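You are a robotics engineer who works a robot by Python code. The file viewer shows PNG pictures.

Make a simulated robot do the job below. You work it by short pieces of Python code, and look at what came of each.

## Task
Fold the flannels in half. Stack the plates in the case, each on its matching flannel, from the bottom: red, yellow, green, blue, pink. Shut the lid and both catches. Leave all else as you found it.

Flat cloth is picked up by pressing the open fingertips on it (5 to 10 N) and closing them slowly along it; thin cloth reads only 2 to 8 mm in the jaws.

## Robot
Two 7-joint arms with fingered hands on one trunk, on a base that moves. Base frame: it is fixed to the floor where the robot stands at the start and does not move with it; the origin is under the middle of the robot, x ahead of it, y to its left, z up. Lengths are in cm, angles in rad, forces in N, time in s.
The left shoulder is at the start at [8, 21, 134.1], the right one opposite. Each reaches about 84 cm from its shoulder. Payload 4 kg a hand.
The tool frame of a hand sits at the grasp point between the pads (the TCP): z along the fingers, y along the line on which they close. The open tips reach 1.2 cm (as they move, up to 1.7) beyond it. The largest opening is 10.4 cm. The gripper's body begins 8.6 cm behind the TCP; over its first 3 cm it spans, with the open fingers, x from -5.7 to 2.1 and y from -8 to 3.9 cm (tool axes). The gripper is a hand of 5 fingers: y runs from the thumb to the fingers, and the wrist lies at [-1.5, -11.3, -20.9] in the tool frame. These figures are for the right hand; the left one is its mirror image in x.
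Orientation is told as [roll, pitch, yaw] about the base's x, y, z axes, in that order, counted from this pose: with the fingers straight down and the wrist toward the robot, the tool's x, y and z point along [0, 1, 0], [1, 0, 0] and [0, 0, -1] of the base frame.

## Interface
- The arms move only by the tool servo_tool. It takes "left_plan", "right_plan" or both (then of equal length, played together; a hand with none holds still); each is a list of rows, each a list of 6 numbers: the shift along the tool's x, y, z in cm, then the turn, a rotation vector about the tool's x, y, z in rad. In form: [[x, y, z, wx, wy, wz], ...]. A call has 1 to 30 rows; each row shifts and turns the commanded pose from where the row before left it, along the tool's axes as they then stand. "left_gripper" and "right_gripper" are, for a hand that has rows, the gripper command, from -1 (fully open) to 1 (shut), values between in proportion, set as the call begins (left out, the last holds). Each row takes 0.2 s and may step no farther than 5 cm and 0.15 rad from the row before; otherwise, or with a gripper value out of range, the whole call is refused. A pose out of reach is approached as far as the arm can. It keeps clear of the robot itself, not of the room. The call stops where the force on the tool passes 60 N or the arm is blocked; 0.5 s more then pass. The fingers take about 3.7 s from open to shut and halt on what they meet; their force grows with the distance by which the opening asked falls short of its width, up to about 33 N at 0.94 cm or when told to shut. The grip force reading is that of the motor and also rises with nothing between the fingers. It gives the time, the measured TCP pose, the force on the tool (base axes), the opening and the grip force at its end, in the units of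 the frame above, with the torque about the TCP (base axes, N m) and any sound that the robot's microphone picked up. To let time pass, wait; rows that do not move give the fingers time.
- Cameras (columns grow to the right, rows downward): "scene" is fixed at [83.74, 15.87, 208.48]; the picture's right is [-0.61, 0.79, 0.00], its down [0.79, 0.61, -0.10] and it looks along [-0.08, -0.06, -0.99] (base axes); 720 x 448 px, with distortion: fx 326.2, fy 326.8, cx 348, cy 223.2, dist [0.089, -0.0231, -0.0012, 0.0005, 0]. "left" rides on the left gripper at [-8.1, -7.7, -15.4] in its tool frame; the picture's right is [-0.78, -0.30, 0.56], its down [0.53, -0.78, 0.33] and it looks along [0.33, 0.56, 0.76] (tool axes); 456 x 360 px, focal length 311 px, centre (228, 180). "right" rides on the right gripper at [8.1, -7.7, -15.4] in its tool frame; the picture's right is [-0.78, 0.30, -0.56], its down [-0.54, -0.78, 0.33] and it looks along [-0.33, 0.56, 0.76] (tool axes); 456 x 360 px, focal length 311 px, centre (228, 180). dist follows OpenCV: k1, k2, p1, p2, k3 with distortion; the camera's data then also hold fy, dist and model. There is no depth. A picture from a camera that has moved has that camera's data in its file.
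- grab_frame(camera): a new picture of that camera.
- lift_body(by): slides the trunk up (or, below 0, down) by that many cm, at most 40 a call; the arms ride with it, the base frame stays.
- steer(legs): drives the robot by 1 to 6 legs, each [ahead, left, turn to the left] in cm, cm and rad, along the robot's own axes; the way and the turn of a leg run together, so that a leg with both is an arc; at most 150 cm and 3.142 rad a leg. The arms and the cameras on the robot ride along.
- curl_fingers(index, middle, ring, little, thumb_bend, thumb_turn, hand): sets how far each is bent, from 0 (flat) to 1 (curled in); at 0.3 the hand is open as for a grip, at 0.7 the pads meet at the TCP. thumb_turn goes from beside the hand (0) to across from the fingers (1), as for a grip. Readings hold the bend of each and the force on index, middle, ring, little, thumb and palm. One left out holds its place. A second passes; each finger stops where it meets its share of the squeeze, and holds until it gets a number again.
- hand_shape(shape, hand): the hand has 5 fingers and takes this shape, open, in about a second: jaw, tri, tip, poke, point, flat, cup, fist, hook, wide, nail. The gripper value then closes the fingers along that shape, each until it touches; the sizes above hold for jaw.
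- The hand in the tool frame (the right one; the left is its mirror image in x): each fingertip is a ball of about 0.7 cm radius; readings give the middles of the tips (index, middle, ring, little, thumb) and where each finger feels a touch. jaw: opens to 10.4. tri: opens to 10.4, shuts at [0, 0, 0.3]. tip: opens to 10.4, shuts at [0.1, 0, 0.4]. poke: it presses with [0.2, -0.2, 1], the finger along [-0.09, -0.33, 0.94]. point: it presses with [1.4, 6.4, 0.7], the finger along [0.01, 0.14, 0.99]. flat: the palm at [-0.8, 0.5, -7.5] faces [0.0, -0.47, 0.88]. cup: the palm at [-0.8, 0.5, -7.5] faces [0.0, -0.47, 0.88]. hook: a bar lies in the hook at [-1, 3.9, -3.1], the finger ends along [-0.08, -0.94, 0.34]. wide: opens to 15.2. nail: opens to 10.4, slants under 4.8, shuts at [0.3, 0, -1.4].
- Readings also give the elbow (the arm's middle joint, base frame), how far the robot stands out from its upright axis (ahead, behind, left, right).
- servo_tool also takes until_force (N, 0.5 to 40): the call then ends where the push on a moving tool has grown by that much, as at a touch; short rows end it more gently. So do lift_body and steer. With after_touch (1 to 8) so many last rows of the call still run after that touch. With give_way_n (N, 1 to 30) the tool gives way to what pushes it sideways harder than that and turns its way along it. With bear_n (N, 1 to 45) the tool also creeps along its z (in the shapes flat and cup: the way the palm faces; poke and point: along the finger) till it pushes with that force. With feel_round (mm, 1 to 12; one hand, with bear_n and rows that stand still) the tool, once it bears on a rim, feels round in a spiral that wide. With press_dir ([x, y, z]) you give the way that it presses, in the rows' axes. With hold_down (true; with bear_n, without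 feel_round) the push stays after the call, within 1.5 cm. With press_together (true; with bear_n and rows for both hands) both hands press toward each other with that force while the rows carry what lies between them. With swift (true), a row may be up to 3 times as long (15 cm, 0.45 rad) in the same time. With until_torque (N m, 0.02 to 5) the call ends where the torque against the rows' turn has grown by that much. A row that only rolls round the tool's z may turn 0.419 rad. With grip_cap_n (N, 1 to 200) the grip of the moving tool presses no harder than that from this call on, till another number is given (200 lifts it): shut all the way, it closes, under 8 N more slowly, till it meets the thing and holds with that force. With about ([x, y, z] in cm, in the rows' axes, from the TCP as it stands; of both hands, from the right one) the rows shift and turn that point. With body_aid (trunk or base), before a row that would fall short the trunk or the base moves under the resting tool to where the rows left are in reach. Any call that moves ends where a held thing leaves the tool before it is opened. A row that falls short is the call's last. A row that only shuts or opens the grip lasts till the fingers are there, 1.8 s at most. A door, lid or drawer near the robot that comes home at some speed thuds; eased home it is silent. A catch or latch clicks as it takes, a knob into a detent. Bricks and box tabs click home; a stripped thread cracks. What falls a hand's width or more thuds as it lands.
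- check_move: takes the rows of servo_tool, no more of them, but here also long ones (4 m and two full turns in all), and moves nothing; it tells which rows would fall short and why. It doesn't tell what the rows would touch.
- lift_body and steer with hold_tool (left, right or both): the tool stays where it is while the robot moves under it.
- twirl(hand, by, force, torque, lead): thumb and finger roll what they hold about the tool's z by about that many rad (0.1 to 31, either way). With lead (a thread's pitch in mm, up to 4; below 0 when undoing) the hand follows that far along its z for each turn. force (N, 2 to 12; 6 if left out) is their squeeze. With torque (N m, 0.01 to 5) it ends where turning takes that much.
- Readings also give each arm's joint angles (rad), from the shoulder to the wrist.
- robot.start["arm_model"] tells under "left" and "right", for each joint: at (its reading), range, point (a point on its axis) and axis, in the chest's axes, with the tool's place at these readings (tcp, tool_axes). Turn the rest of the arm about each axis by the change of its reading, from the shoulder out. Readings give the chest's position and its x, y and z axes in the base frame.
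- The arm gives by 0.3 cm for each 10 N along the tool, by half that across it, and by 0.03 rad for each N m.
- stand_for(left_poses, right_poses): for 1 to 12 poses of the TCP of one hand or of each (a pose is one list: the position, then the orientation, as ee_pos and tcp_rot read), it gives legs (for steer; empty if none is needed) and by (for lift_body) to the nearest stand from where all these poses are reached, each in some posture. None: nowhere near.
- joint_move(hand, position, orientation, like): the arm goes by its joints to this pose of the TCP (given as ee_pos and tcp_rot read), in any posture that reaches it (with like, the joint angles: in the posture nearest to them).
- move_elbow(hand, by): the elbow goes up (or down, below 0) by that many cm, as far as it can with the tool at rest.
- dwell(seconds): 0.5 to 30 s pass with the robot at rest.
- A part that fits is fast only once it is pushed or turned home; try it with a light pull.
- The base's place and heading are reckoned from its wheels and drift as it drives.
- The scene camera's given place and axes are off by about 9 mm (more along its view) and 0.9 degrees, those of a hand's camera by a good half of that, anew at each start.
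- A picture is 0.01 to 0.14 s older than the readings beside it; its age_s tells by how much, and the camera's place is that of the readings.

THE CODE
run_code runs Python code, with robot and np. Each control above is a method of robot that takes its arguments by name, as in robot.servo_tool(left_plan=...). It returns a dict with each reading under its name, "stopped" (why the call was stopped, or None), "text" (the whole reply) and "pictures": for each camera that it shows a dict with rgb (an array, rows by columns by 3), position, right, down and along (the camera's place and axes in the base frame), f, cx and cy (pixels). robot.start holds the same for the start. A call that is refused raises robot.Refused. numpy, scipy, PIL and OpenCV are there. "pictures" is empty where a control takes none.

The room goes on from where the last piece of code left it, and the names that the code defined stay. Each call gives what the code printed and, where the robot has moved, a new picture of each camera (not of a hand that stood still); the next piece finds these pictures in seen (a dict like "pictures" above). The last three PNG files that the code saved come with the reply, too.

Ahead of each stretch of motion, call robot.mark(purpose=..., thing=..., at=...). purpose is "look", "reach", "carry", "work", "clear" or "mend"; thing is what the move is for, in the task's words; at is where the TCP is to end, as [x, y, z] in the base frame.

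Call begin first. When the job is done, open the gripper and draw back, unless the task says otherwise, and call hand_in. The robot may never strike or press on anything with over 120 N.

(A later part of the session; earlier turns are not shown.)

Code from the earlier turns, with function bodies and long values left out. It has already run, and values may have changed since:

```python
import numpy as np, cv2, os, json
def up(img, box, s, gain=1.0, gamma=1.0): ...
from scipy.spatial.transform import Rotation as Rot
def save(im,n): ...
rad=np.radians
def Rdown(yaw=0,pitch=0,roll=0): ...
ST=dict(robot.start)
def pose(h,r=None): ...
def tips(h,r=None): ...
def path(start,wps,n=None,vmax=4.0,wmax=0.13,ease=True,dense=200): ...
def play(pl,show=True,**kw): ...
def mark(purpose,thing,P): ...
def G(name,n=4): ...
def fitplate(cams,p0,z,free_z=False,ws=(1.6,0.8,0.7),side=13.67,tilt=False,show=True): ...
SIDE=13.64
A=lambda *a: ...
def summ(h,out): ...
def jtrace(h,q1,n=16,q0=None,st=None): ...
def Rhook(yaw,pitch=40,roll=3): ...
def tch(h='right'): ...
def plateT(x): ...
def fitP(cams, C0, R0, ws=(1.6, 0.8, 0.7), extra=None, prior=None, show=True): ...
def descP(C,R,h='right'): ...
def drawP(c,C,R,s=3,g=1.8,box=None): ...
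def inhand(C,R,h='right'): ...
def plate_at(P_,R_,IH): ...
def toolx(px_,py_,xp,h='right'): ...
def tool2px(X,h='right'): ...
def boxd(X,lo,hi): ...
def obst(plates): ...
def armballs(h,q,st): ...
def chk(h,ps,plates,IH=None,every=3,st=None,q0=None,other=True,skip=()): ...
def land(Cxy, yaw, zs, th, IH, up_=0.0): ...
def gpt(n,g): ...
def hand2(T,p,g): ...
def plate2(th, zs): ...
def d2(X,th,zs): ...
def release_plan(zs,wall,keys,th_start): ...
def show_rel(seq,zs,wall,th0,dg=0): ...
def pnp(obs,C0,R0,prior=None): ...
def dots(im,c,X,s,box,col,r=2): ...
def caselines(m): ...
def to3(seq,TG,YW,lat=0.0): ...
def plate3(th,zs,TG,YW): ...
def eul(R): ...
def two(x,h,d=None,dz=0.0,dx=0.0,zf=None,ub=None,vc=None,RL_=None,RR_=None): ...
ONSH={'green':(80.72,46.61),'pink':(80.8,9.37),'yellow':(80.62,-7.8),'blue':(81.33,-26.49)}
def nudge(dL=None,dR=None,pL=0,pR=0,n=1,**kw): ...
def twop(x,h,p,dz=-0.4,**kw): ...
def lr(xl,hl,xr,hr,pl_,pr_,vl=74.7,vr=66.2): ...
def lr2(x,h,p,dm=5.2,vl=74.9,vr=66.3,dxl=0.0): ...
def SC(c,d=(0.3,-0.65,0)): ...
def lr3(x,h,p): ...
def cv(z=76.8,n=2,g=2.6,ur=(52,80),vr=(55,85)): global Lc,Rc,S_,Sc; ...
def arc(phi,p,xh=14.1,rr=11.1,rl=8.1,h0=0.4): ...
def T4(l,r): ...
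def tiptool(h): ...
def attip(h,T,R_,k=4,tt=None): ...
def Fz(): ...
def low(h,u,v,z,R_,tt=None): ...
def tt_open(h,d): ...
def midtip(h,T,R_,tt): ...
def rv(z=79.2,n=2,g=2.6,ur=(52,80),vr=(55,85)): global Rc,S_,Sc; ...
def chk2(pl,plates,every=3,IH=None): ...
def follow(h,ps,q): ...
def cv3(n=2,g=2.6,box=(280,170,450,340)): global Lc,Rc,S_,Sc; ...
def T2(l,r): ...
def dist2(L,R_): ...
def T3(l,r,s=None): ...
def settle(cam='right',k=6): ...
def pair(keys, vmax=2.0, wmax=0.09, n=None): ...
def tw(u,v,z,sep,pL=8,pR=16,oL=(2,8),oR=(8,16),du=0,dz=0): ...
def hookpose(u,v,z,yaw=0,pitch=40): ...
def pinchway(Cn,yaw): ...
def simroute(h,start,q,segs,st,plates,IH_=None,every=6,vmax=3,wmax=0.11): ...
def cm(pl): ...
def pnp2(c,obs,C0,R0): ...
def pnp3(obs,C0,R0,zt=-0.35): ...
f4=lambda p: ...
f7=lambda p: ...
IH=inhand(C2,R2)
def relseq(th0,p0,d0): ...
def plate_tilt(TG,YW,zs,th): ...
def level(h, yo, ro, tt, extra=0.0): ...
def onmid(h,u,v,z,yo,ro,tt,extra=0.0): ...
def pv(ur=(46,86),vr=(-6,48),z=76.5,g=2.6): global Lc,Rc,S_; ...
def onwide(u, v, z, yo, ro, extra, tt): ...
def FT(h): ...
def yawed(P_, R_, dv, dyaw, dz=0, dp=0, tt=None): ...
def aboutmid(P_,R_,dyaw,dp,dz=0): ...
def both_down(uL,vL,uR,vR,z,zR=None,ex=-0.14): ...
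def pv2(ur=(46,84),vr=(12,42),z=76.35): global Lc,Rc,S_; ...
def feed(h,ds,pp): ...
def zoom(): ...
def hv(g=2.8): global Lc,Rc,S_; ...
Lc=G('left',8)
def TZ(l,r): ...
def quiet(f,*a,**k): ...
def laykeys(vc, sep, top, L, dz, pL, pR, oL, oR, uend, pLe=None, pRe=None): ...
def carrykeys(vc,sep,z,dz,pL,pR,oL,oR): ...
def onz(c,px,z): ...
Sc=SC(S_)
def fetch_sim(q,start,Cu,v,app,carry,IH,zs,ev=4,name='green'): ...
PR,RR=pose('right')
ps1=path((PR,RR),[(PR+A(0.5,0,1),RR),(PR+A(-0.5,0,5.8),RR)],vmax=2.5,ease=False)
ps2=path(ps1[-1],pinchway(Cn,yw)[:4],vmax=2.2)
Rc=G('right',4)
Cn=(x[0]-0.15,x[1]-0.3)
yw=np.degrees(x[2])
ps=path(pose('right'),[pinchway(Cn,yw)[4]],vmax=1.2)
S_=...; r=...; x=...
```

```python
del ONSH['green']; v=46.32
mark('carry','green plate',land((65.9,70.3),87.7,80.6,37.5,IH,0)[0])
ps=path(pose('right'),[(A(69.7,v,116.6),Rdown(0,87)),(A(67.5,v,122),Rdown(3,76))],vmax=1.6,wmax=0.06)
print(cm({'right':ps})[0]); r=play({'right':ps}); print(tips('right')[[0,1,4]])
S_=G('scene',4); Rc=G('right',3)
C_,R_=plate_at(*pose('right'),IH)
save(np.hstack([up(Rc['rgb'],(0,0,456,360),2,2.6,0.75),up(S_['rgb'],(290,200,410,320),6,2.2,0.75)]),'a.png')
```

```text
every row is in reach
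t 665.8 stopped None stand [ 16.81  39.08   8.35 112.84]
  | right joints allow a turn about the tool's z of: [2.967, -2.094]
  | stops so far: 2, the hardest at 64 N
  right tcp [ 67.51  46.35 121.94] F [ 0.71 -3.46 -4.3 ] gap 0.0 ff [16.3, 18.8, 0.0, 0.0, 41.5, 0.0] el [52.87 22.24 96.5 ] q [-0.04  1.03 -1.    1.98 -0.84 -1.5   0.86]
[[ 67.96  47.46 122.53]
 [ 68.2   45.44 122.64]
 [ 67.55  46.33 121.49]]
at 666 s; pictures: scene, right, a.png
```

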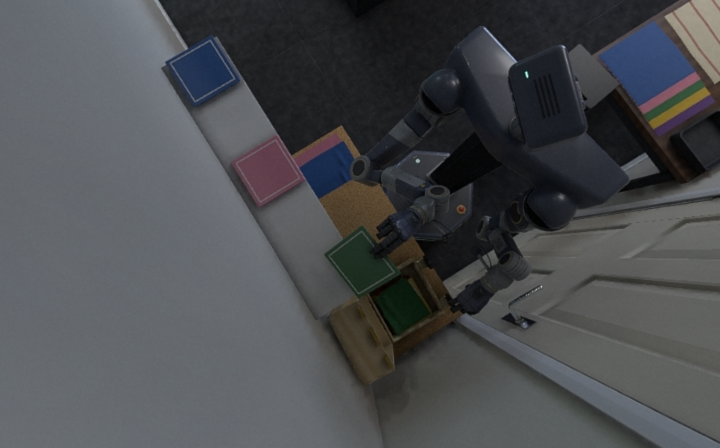

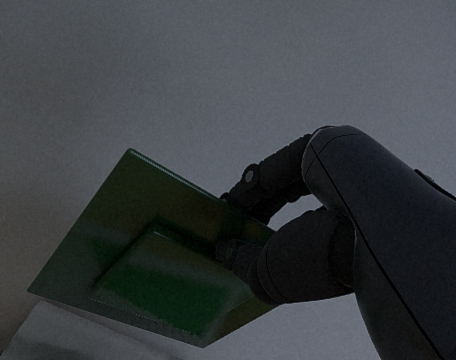

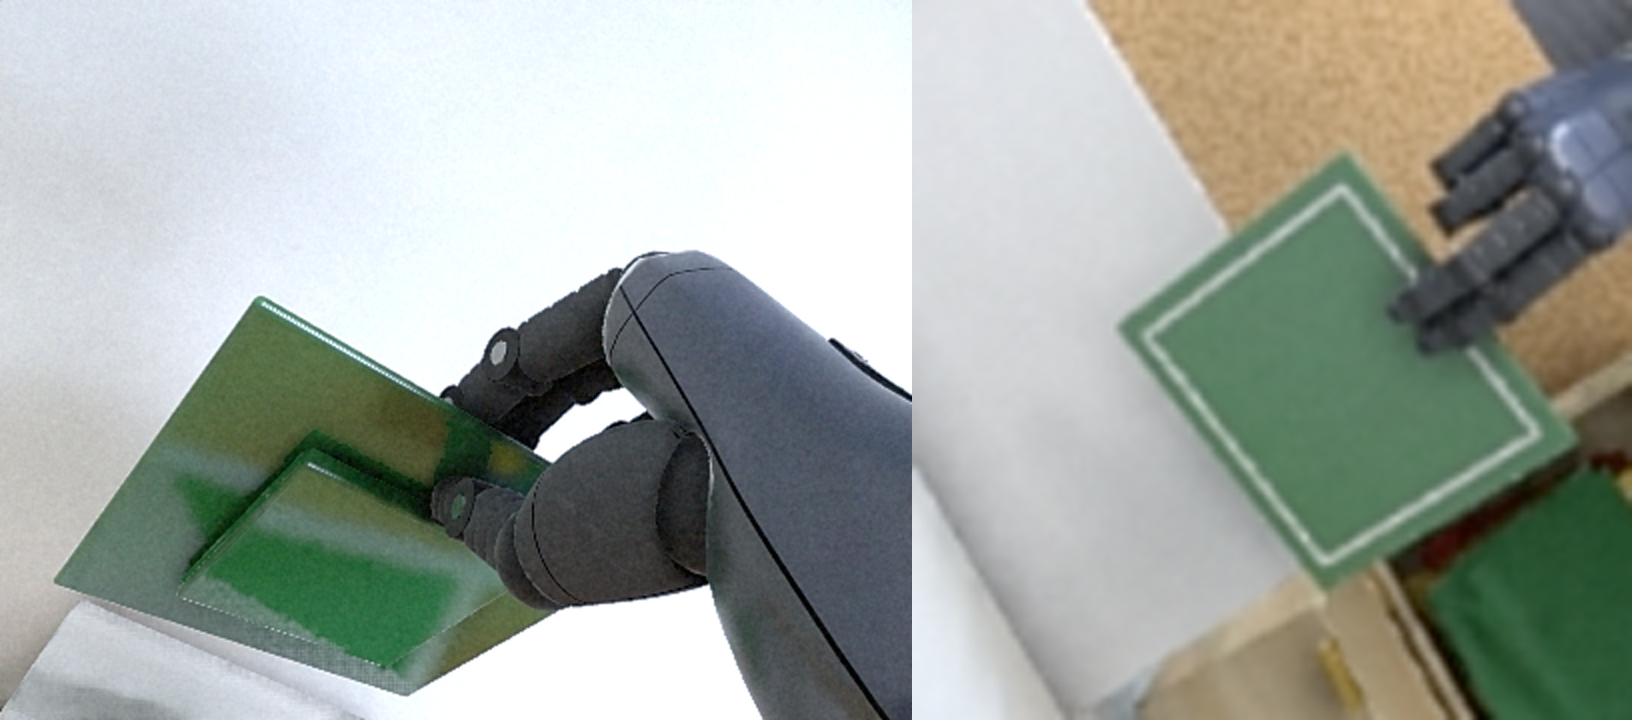

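```python
hp=lambda p:(np.array(p,float)+.5)/2-.5
sp=lambda p,box=(290,200),s=6,off=912:(np.array((p[0]-off,p[1]),float)+.5)/s-.5+np.array(box)
obs=[(Rc,(-8,8,0),hp((258,295)),1),(Rc,(8,8,-0.5),hp((54,581)),1),(Rc,(8,-8,-0.5),hp((408,696)),1),
     (S_,(-8,-8,0),sp((1346,152)),1),(S_,(8,-8,0),sp((1117,326)),1),(S_,(8,8,0),sp((1326,589)),1),(S_,(-8,8,0),sp((1578,438)),1)]
C1,R1=pnp3(obs,C_,R_); descP(C1,R1); IH=inhand(C1,R1); print(IH[0])
TG=(66.1,69.9); YW=87.7; zs=80.1+0.45
carry=[(A(63,v,124.3),Rdown(25,63)),(A(59,v+1,122),Rdown(58,55)),(A(60.8,58,112.5),Rdown(84,54)),(A(64,63.5,103),Rdown(87,56))]
ps=path(pose('right'),carry+[land(TG,YW,zs,45,IH,6)],vmax=2.4,wmax=0.08); print(len(ps),cm({'right':ps})[0]); q=chk('right',ps,ONSH,IH=IH,every=3)
```

```text
res [ 0.  -1.1 -0.3  0.5 -0.4 -0.7 -0.8 -0.9 -1.5 -0.7 -1.8 -0.3 -1.6 -0.2  1.1]
plate C [ 72.42  46.77 118.86] yaw/pitch/roll [ 3.06 34.65 -5.12]  TCP in plate [-5.8  -0.14 -0.28]
  bottom corners [[77.9, 55.0, 113.3], [79.5, 39.1, 114.5], [64.7, 54.3, 122.4], [66.4, 38.4, 123.6]]
  in hand: droop 20.9 swing 0.0 roll -4.9
[ 0.16 -1.82  5.52]
30 every row is in reach
 0 [ 67.2  46.3 122.2] q [-0.   1.  -1.   2.  -0.8 -1.5  0.8] dq0.05  hand 10.9 shelf#11 plate 2.5 shelf
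 3 [ 64.9  46.3 123.7] q [-0.   1.1 -0.8  2.1 -0.4 -1.5  0.7] dq0.13  hand 13.4 shelf#11 plate 2.9 shelf
 6 [ 62.7  46.3 124.3] q [ 0.   1.1 -0.6  2.2 -0.1 -1.5  0.6] dq0.13  hand 15.1 shelf#11 plate 3.0 shelf
 9 [ 60.6  46.5 123.7] q [ 0.1  1.1 -0.5  2.2  0.3 -1.5  0.5] dq0.13  hand 15.9 shelf#8 plate 2.3 shelf
12 [ 59.1  47.1 122.5] q [ 0.2  1.1 -0.4  2.2  0.7 -1.4  0.3] dq0.12  hand 15.9 table#18 plate 1.9 shelf
15 [ 59.3  49.7 119.8] q [ 0.2  1.  -0.4  2.1  1.  -1.2  0.1] dq0.10  hand 13.1 table#18 plate 2.6 shelf
18 [ 60.2  55.2 115.4] q [ 0.1  0.9 -0.5  1.9  1.2 -1.  -0.2] dq0.11  hand 11.0 table#18 plate 4.6 shelf
21 [ 61.5  59.6 110.1] q [ 0.   0.8 -0.5  1.7  1.4 -1.  -0.6] dq0.09  hand 6.5 shelf#2 plate 5.2 shelf
24 [ 63.6  62.8 104.1] q [-0.   0.7 -0.5  1.5  1.5 -0.9 -0.9] dq0.11  hand 3.8 shelf#2 plate 4.7 other
27 [65.5 66.7 98.5] q [-0.2  0.7 -0.4  1.2  1.8 -0.8 -1.3] dq0.16  hand 6.5 shelf#5 plate 2.8 lidlo
29 [66.2 68.3 96.5] q [-0.3  0.6 -0.3  1.1  1.9 -0.7 -1.5] dq0.06  hand 6.9 lidmid#5 plate 2.2 lidlo
at 666 s; pictures: scene
```

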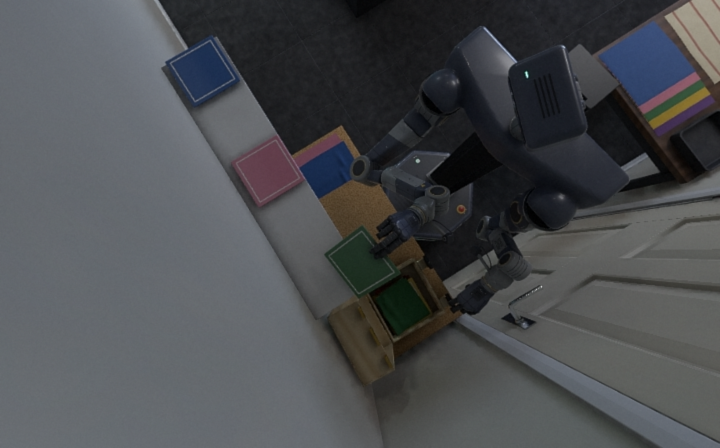

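```python
carry=[(A(62,v,124.5),Rdown(22,63)),(A(58,v+1,122),Rdown(58,55)),(A(60.3,58,112.5),Rdown(84,54)),(A(63.7,63.5,103),Rdown(87,57))]
ps=path(pose('right'),carry+[land(TG,YW,zs,47,IH,6.5)],vmax=2.5,wmax=0.085); c_=cm({'right':ps}); print(len(ps),c_[0]); q=chk('right',ps,ONSH,IH=IH,every=6)
if c_[0].startswith('every') and len(ps)<=30:
    r=play({'right':ps}); print(tips('right')[[0,1,4]])
    def lookP():
        global S_,Sc,Rc,Lc,C_,R_
        S_=G('scene',4); Sc=SC(S_); Rc=G('right',3); Lc=G('left',3); C_,R_=plate_at(*pose('right'),IH)
        save(np.hstack([up(Rc['rgb'],(0,0,456,360),2,2.8,0.75),up(S_['rgb'],(345,245,465,365),6,2.4,0.75)]),'a.png')
        save(np.hstack([drawP(Rc,C_,R_,2,2.8),drawP(Lc,C_,R_,2,2.8)]),'b.png')
    lookP()
```

```text
29 every row is in reach
 0 [ 67.   46.3 122.2] q [-0.   1.  -1.   2.  -0.8 -1.5  0.8] dq0.05  hand 11.0 shelf#11 plate 2.6 shelf
 6 [ 61.1  46.3 124.4] q [-0.   1.2 -0.6  2.2 -0.1 -1.6  0.5] dq0.13  hand 15.7 shelf#18 plate 3.2 shelf
12 [ 58.   47.2 122.3] q [ 0.1  1.  -0.3  2.2  0.7 -1.4  0.3] dq0.13  hand 15.2 table#18 plate 3.0 shelf
18 [ 59.8  56.3 114.3] q [ 0.   0.8 -0.4  1.9  1.2 -1.1 -0.3] dq0.11  hand 10.1 table#18 plate 5.5 shelf
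24 [ 63.9  63.8 102.6] q [-0.1  0.7 -0.4  1.4  1.5 -0.9 -1. ] dq0.11  hand 4.2 shelf#5 plate 4.0 other
28 [66.2 68.6 97.3] q [-0.3  0.7 -0.3  1.1  1.8 -0.7 -1.4] dq0.05  hand 7.1 lidmid#5 plate 2.2 lidlo
t 672.8 stopped None stand [ 16.81  39.08   8.35 112.94]
  | right joints allow a turn about the tool's z of: [0.349, -2.094]
  | stops so far: 2, the hardest at 64 N
  right tcp [66.13 68.65 97.46] F [ 0.88  0.21 -3.9 ] gap 0.08 ff [13.9, 19.1, 0.0, 0.0, 42.8, 0.1] el [42.77 26.18 87.8 ] q [-0.32  0.65 -0.24  1.17  1.75 -0.74 -1.38]
[[65.51 69.41 98.07]
 [67.11 69.22 97.91]
 [66.16 68.48 96.9 ]]
at 673 s; pictures: scene, right, a.png, b.png
```

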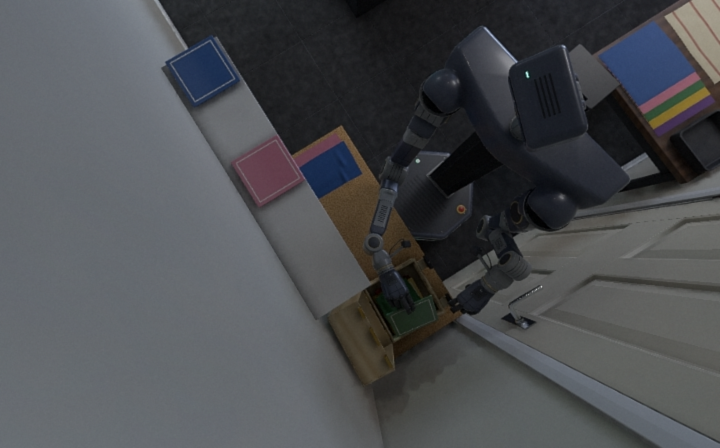

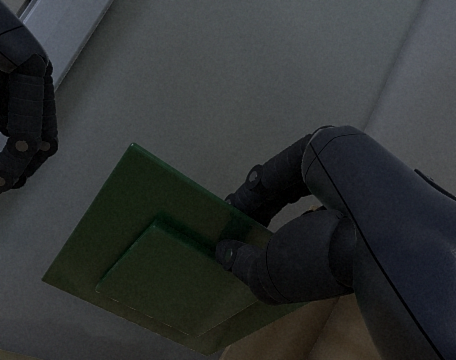

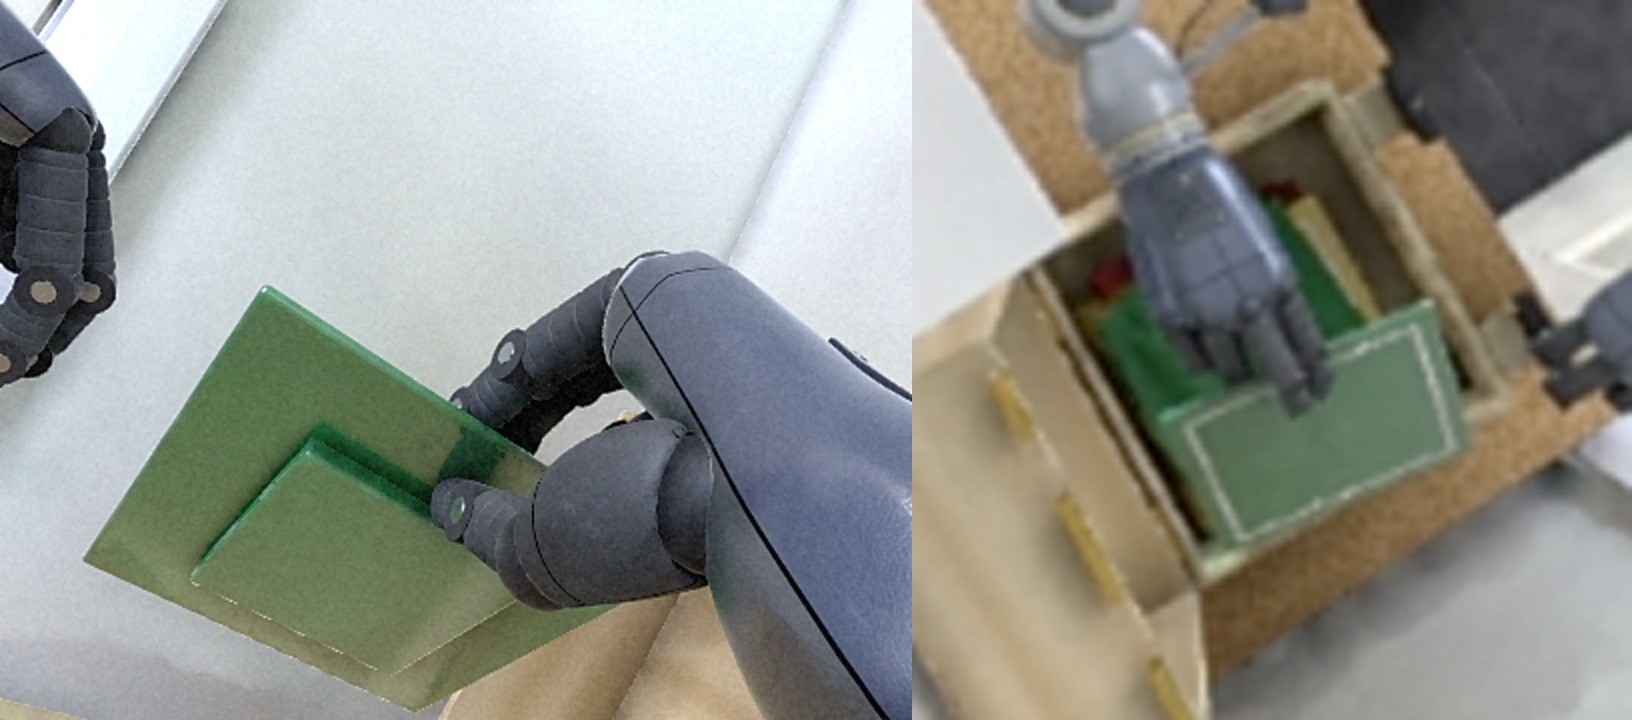

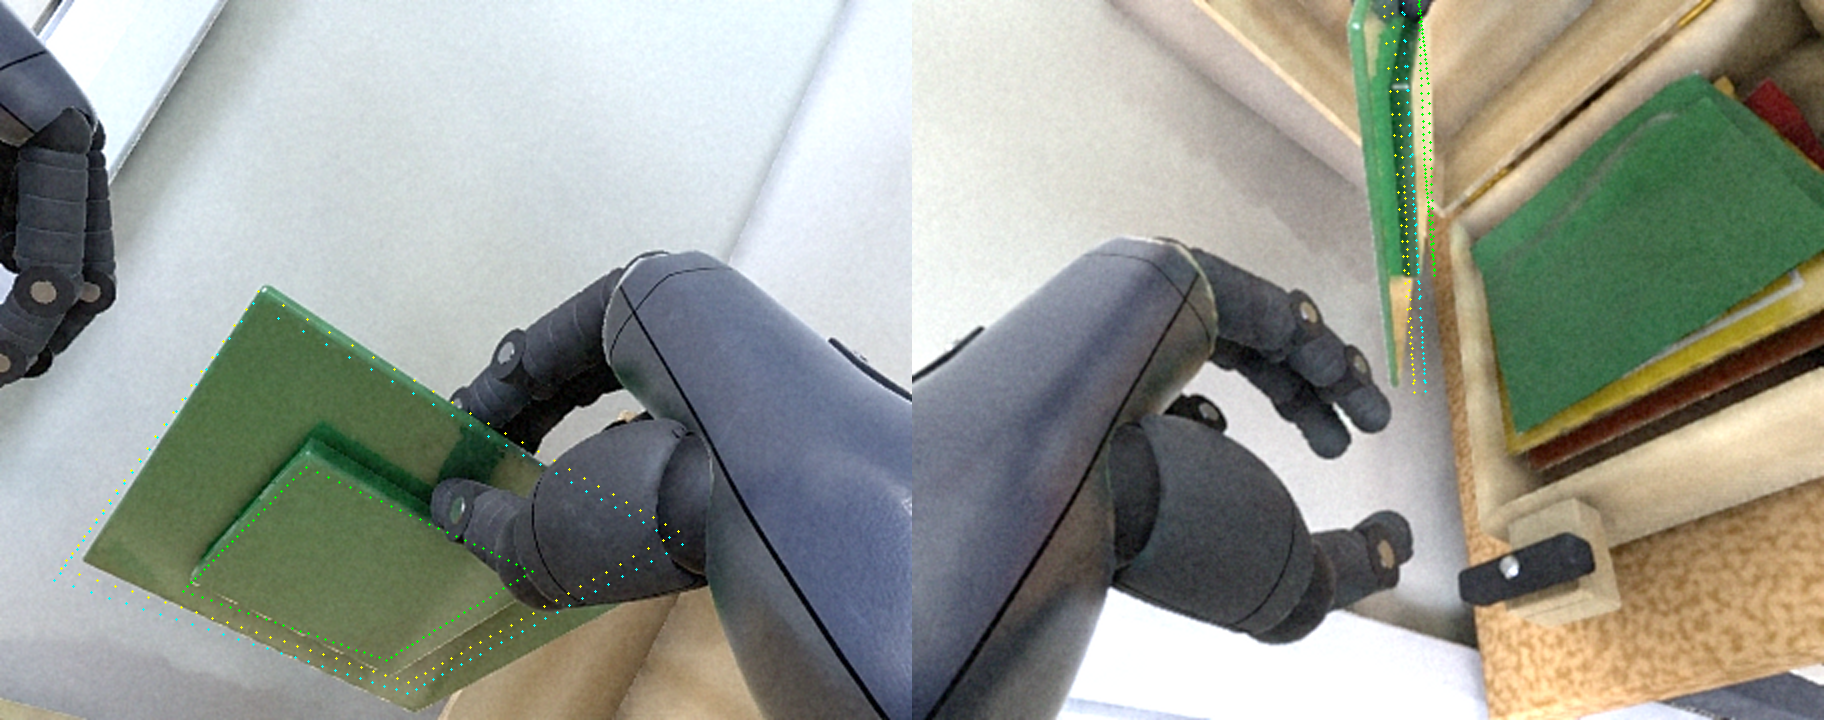

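```python
sp2=lambda p:sp(p,(345,245))
obs=[(Rc,(-8,8,0),hp((264,285)),1),(Rc,(8,8,-0.5),hp((83,561)),1),(Rc,(8,-8,-0.5),hp((415,712)),1),
     (Sc,(-8,8,0),sp2((1429,300)),1),(Sc,(-8,-8,0),sp2((1160,416)),1),(Sc,(8,8,0),sp2((1472,452)),0.7),(Lc,(8,8,-0.25),hp((1394-912,386)),0.5)]
C1,R1=pnp3(obs,C_,R_); descP(C1,R1); IH=inhand(C1,R1)
save(np.hstack([drawP(Rc,C1,R1,2,2.8),drawP(Lc,C1,R1,2,2.8)]),'b.png')
save(drawP(Sc,C1,R1,6,2.4,(345,245,465,365)),'a.png')
for th,u_ in ((42,2.2),(38,0.4),(37.5,-0.15)):
    p=land(TG,YW,zs,th,IH,u_); print(p[0],eul(p[1]))
```

```text
res [ 0.2 -0.2 -0.   0.2  0.3 -0.2  0.5  1.1  0.4  1.   0.1 -0.  -0.2  0.7  0.7]
plate C [66.49 73.04 93.36] yaw/pitch/roll [84.93 45.89  4.97]  TCP in plate [-6.01 -0.05 -0.3 ]
  bottom corners [[59.0, 79.4, 87.7], [74.8, 77.0, 86.8], [58.0, 68.3, 99.2], [73.8, 65.9, 98.3]]
  in hand: droop 19.7 swing -1.8 roll 1.0
[66.06 67.62 92.27] [ 90 -68   0]
[66.03 66.99 89.73] [ 91 -72  -1]
[66.03 66.91 89.09] [ 91 -72  -1]
at 673 s; pictures: b.png, a.png
```

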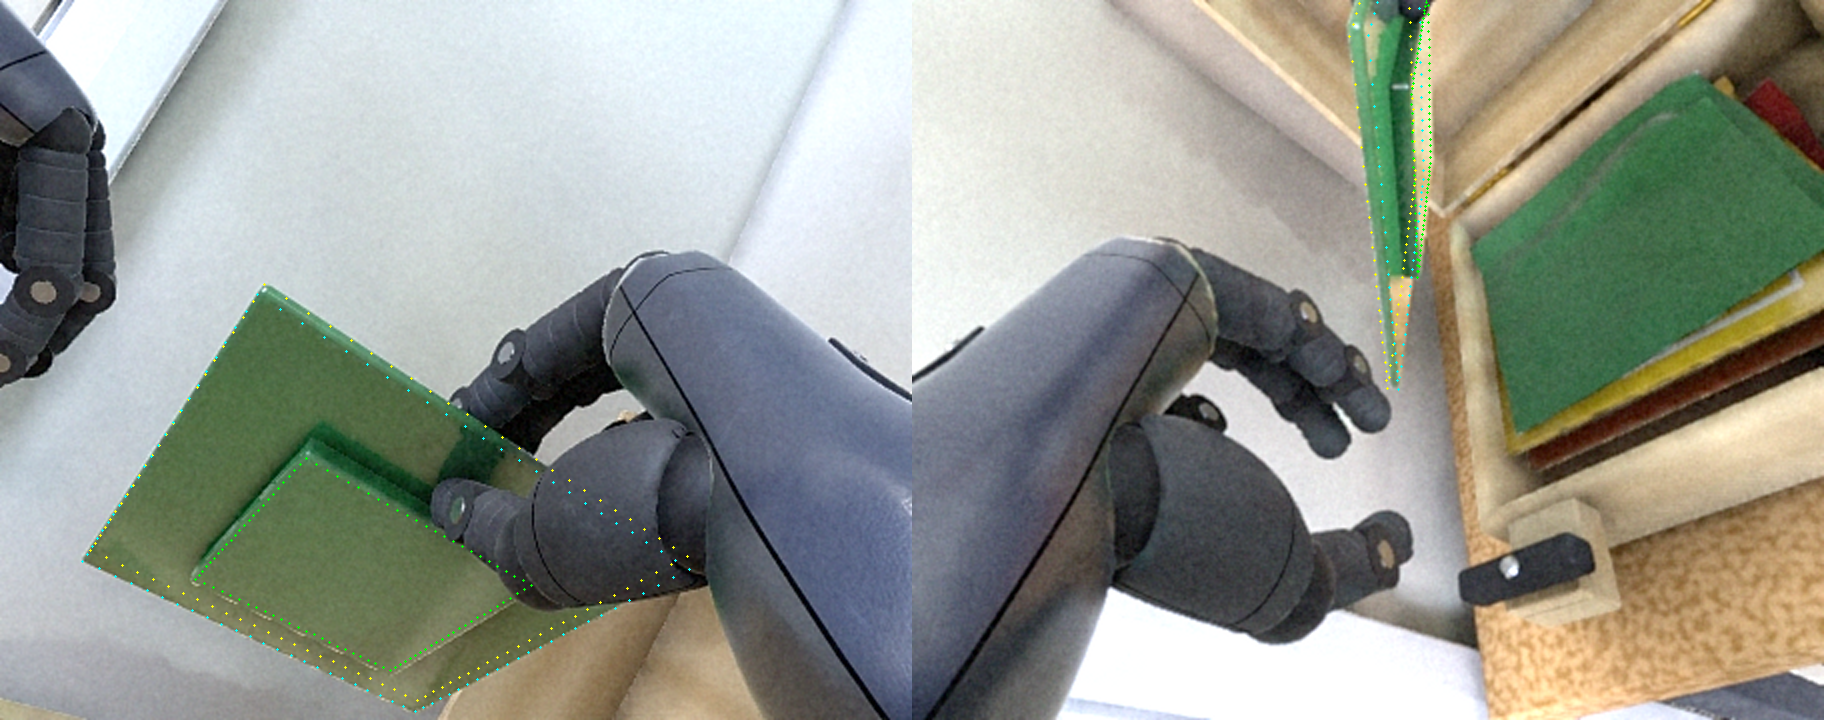

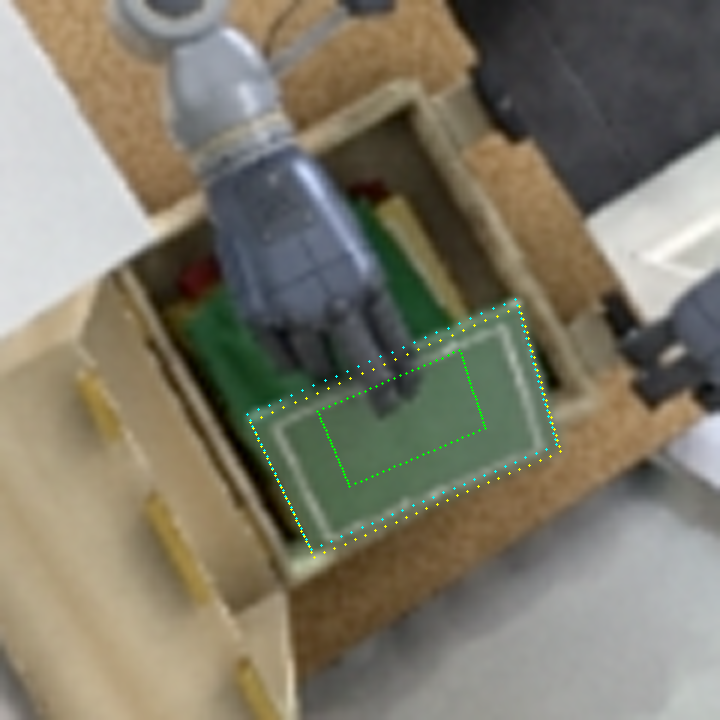

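```python
ps=path(pose('right'),[land(TG,YW,zs,42,IH,2.2),land(TG,YW,zs,38,IH,0.4)],vmax=1.2,wmax=0.04); c_=cm({'right':ps}); print(len(ps),c_[0]); q=chk('right',ps,ONSH,IH=IH,every=6)
if c_[0].startswith('every'):
    r=play({'right':ps}); f0=FT('right')
    r=play({'right':path(pose('right'),[land(TG,YW,zs,37.5,IH,-0.15)],n=3)}); print(FT('right')-f0)
    lookP(); res=fitP([Sc,Lc],C_,R_)
```

```text
9 every row is in reach
 0 [66.1 68.6 97.1] q [-0.3  0.7 -0.2  1.1  1.8 -0.8 -1.4] dq0.05  hand 7.0 lidmid#5 plate 1.7 lidlo
 6 [66.  67.3 90.9] q [-0.3  0.7 -0.1  0.8  2.  -1.1 -1.9] dq0.07  hand 5.6 lidlo#4 plate 1.1 cB
 7 [66.  67.1 90.1] q [-0.4  0.7 -0.1  0.8  2.1 -1.1 -1.9] dq0.05  hand 4.9 table#2 plate 1.0 cB
 8 [66.  67.  89.7] q [-0.4  0.7 -0.1  0.8  2.1 -1.1 -1.9] dq0.02  hand 4.3 table#2 plate 1.0 cB
t 675.1 stopped None stand [ 16.81  39.08   8.35 112.94]
  | right joints allow a turn about the tool's z of: [0.873, -1.396]
  | stops so far: 2, the hardest at 64 N
  right tcp [65.96 66.98 89.7 ] F [ 0.66  1.72 -4.4 ] gap 0.11 ff [14.2, 19.0, 0.0, 0.0, 44.1, 0.0] el [42.17 27.24 87.7 ] q [-0.37  0.64 -0.07  0.79  2.07 -1.1  -1.92]
t 676.2 stopped None stand [ 16.81  39.08   8.35 112.94]
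  | right joints allow a turn about the tool's z of: [0.873, -1.222]
  | stops so far: 2, the hardest at 64 N
  right tcp [66.06 66.98 89.11] F [ 1.86  0.14 -2.8 ] gap 0.11 ff [14.0, 19.1, 0.1, 0.0, 44.0, 0.1] el [42.23 27.37 87.9 ] q [-0.38  0.65 -0.06  0.76  2.08 -1.11 -1.95]
[ 1.21 -1.59  1.6  -0.36 -0.13  0.13]
n/side [ 1 11 38 23] med res 0.017
plate C [66.26 71.67 85.76] yaw/pitch/roll [88.15 38.11  1.7 ]  TCP in plate [-5.77  0.04 -0.26]
  bottom corners [[58.4, 78.1, 80.6], [74.4, 77.3, 80.2], [58.0, 65.5, 90.5], [74.0, 64.7, 90.1]]
  in hand: droop 20.2 swing -1.5 roll 2.5
at 676 s; pictures: scene, right, a.png, b.png
```

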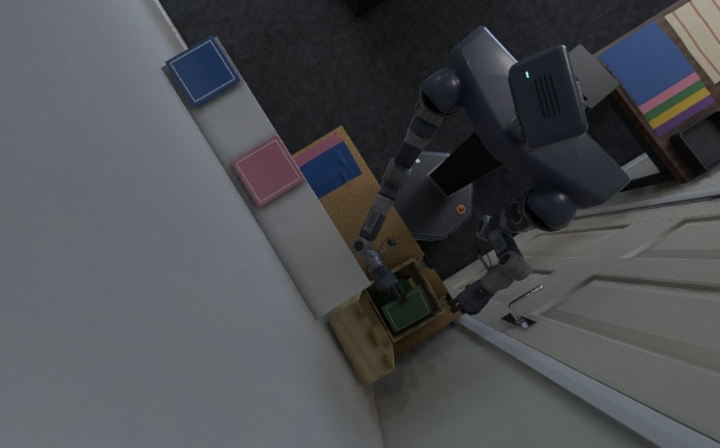

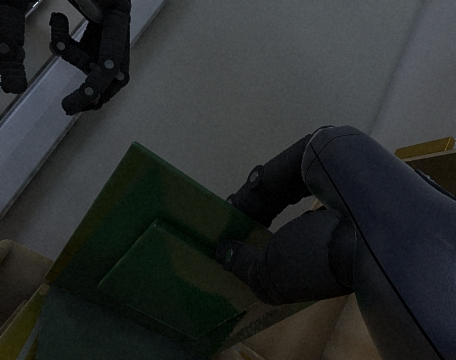

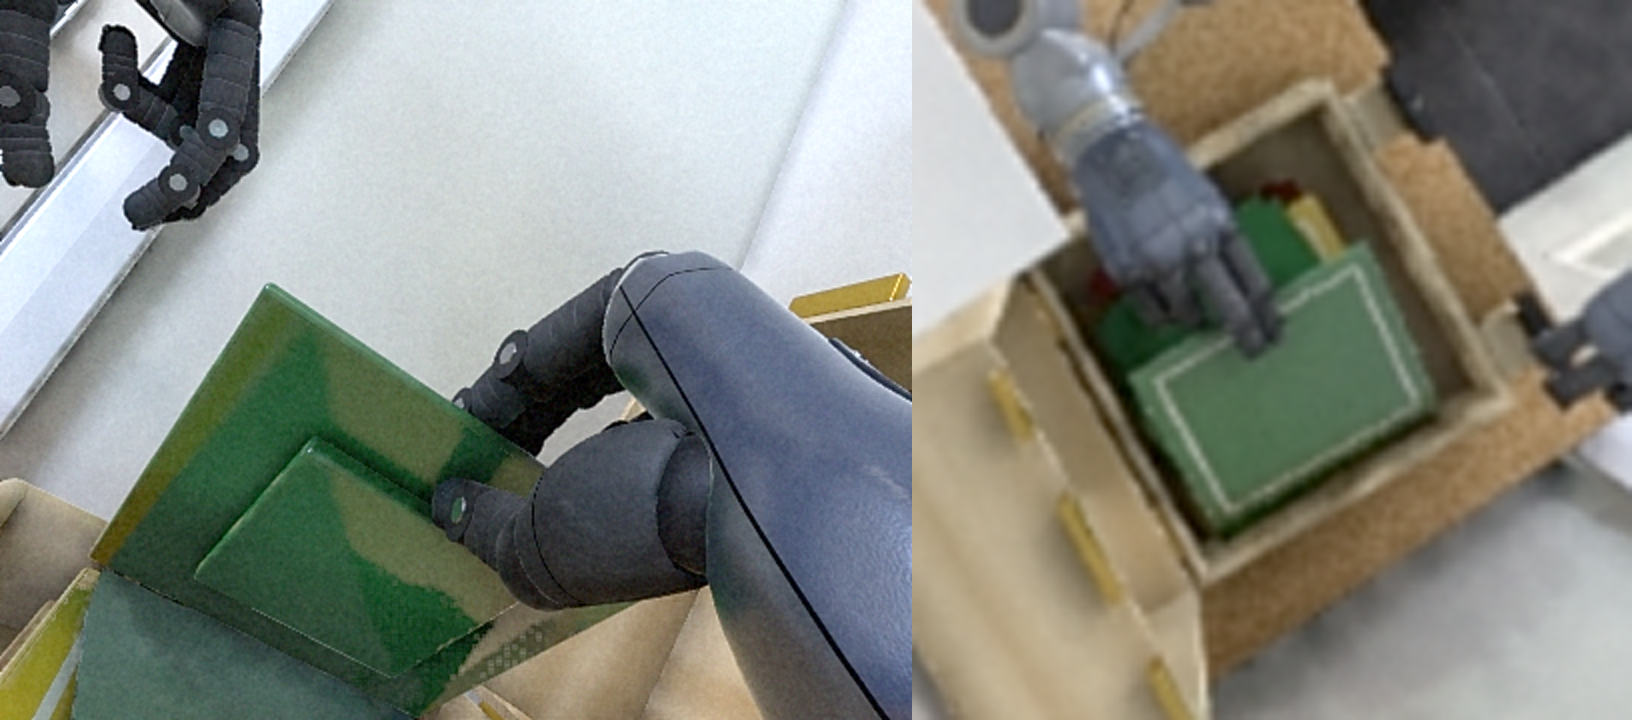

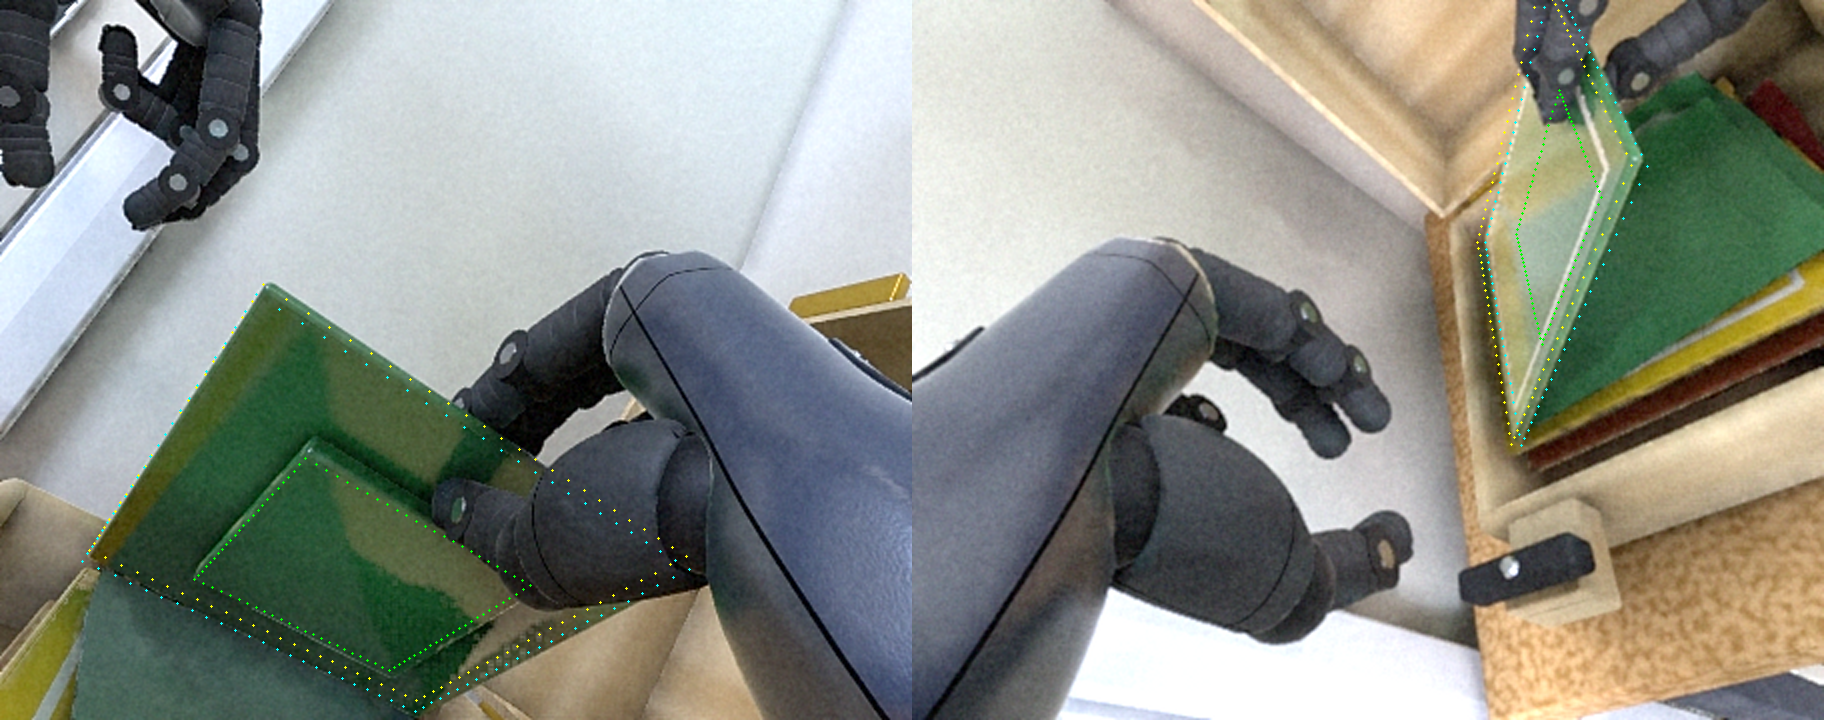

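```python
C1,R1=res; print('thumb in plate',R1.T@(tips('right')[4]-C1), eul(pose('right')[1]), pose('right')[0])
TG2=(66.15,69.75); zs2=80.42
k1,k2=relseq(37.8,71.5,2.4)
ps1=to3(release_plan(zs2,0,k1,37),TG2,YW,0.0)
for p in ps1: print(p[0].round(2),eul(p[1]))
ps2=to3(release_plan(zs2-0.05,0,k2,31),(TG2[0]+.1,TG2[1]+.15),YW,0.0)
ps2=ps2+[(ps2[-1][0]+A(0,-0.3,0),ps2[-1][1]),(ps2[-1][0]+A(0,-0.5,0),ps2[-1][1])]
for p in ps2[::3]+ps2[-1:]: print(p[0].round(2),eul(p[1]))
print(cm({'right':ps1+ps2})[0]); q=chk('right',ps1+ps2,ONSH,every=4)
```

```text
thumb in plate [-5.38 -0.04 -0.69] [ 91 -72  -1] [66.06 66.98 89.11]
[66.03 66.73 88.93] [ 88 -71   0]
[66.03 66.67 89.01] [ 88 -71   0]
[66.02 66.58 89.18] [ 88 -69   0]
[66.02 66.51 89.34] [ 88 -67   0]
[66.02 66.43 89.42] [ 88 -64   0]
[66.01 66.38 89.47] [ 88 -61   0]
[66.01 66.36 89.5 ] [ 88 -58   0]
[66.01 66.37 89.5 ] [ 88 -55   0]
[66.12 66.71 89.11] [ 88 -51   0]
[66.13 66.83 88.02] [ 88 -41   0]
[66.12 66.69 86.32] [ 88 -30   0]
[66.11 66.5  84.25] [ 88 -21   0]
[66.1  66.12 82.88] [ 88 -14   0]
[66.08 65.63 82.51] [ 88 -11   0]
[66.07 64.96 82.5 ] [ 88 -11   0]
[66.07 64.96 82.5 ] [ 88 -11   0]
every row is in reach
 0 [66.  66.7 88.9] q [-0.4  0.6 -0.1  0.8  2.1 -1.1 -1.9] dq0.04  hand 3.5 table#2 
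 4 [66.  66.4 89.4] q [-0.3  0.6 -0.1  0.9  1.9 -1.  -1.7] dq0.08  hand 6.0 lidlo#5 
 8 [66.1 66.7 89.1] q [-0.2  0.7 -0.3  1.   1.6 -0.9 -1.4] dq0.08  hand 6.3 lidlo#5 
12 [66.1 66.8 87.6] q [-0.2  0.7 -0.4  1.1  1.3 -0.9 -1.1] dq0.08  hand 6.3 lidlo#5 
16 [66.1 66.6 84.9] q [-0.2  0.8 -0.5  1.   1.1 -1.  -0.9] dq0.04  hand 5.8 lidlo#5 
20 [66.1 66.1 82.9] q [-0.2  0.9 -0.6  1.   1.  -1.1 -0.8] dq0.01  hand 5.0 shelf#2 
24 [66.1 65.5 82.5] q [-0.2  0.9 -0.6  0.9  1.  -1.1 -0.7] dq0.01  hand 4.6 shelf#2 
26 [66.1 65.  82.5] q [-0.2  0.9 -0.6  1.   1.  -1.1 -0.7] dq0.01  hand 4.6 cR#11
at 676 s; pictures: scene
```

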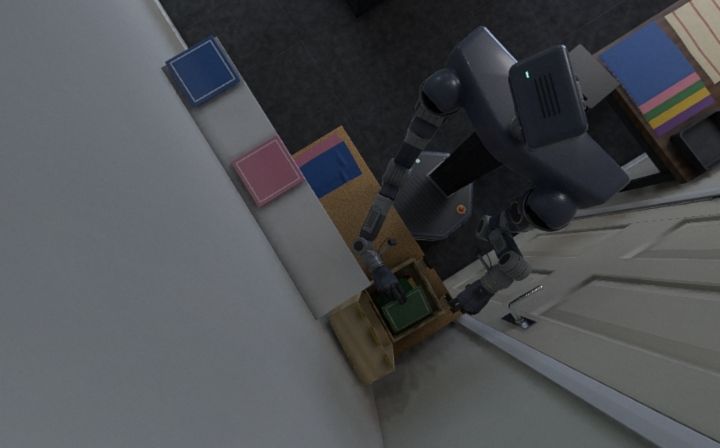

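```python
def rel1(TG2,zs2,th0,d0):
    P0,R0=pose('right'); k1,k2=relseq(th0,-eul(R0)[1]-0.5,d0)
    ps=to3(release_plan(zs2,0,k1,37),TG2,YW,0.0); dP=P0-ps[0][0]; dR=Rot.from_matrix(R0@ps[0][1].T).as_rotvec(); print('start offset',dP.round(2),np.degrees(dR).round(1))
    w=[1,1,.85,.65,.45,.3,.15,0]
    return [(p[0]+dP*a,Rot.from_rotvec(dR*a).as_matrix()@p[1]) for p,a in zip(ps,w)],k2
ps1,k2=rel1(TG2,zs2,37.8,2.6)
mark('carry','green plate',ps2[-1][0])
if cm({'right':ps1})[0].startswith('every'):
    r=play({'right':ps1},right_gripper=0.3); print(tips('right')[[0,1,4]])
    lookP(); res=fitP([Sc,Lc],*plate_tilt(TG2,YW,zs2,31)); C1,R1=res; print('thumb in plate',R1.T@(tips('right')[4]-C1))
    save(np.hstack([drawP(Rc,C1,R1,2,2.8),drawP(Lc,C1,R1,2,2.8)]),'b.png')
```

```text
start offset [0.02 0.09 0.31] [ 0.5 -0.3  2.6]
t 679.3 stopped None stand [ 16.81  39.08   8.35 112.86]
  | right joints allow a turn about the tool's z of: [0.524, -1.92]
  | stops so far: 2, the hardest at 64 N
  right tcp [66.05 66.32 89.53] F [ 1.17  1.48 -2.4 ] gap 3.59 ff [0.0, 0.0, 0.0, 0.1, 1.5, 0.0] el [42.7  24.66 87.3 ] q [-0.24  0.62 -0.29  1.07  1.71 -0.89 -1.48]
[[65.28 68.12 91.33]
 [67.06 68.02 91.36]
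 [65.99 65.18 87.27]]
n/side [16 27 40 31] med res 0.018
plate C [66.3  71.79 84.47] yaw/pitch/roll [87.4  30.8   0.47]  TCP in plate [-7.3   0.01  1.55]
  bottom corners [[58.6, 78.8, 80.0], [74.6, 78.0, 79.9], [58.0, 65.1, 88.2], [74.0, 64.3, 88.1]]
  in hand: droop -4.0 swing -0.2 roll 0.6
thumb in plate [-7.12  0.   -0.98]
at 679 s; pictures: scene, right, a.png, b.png
```

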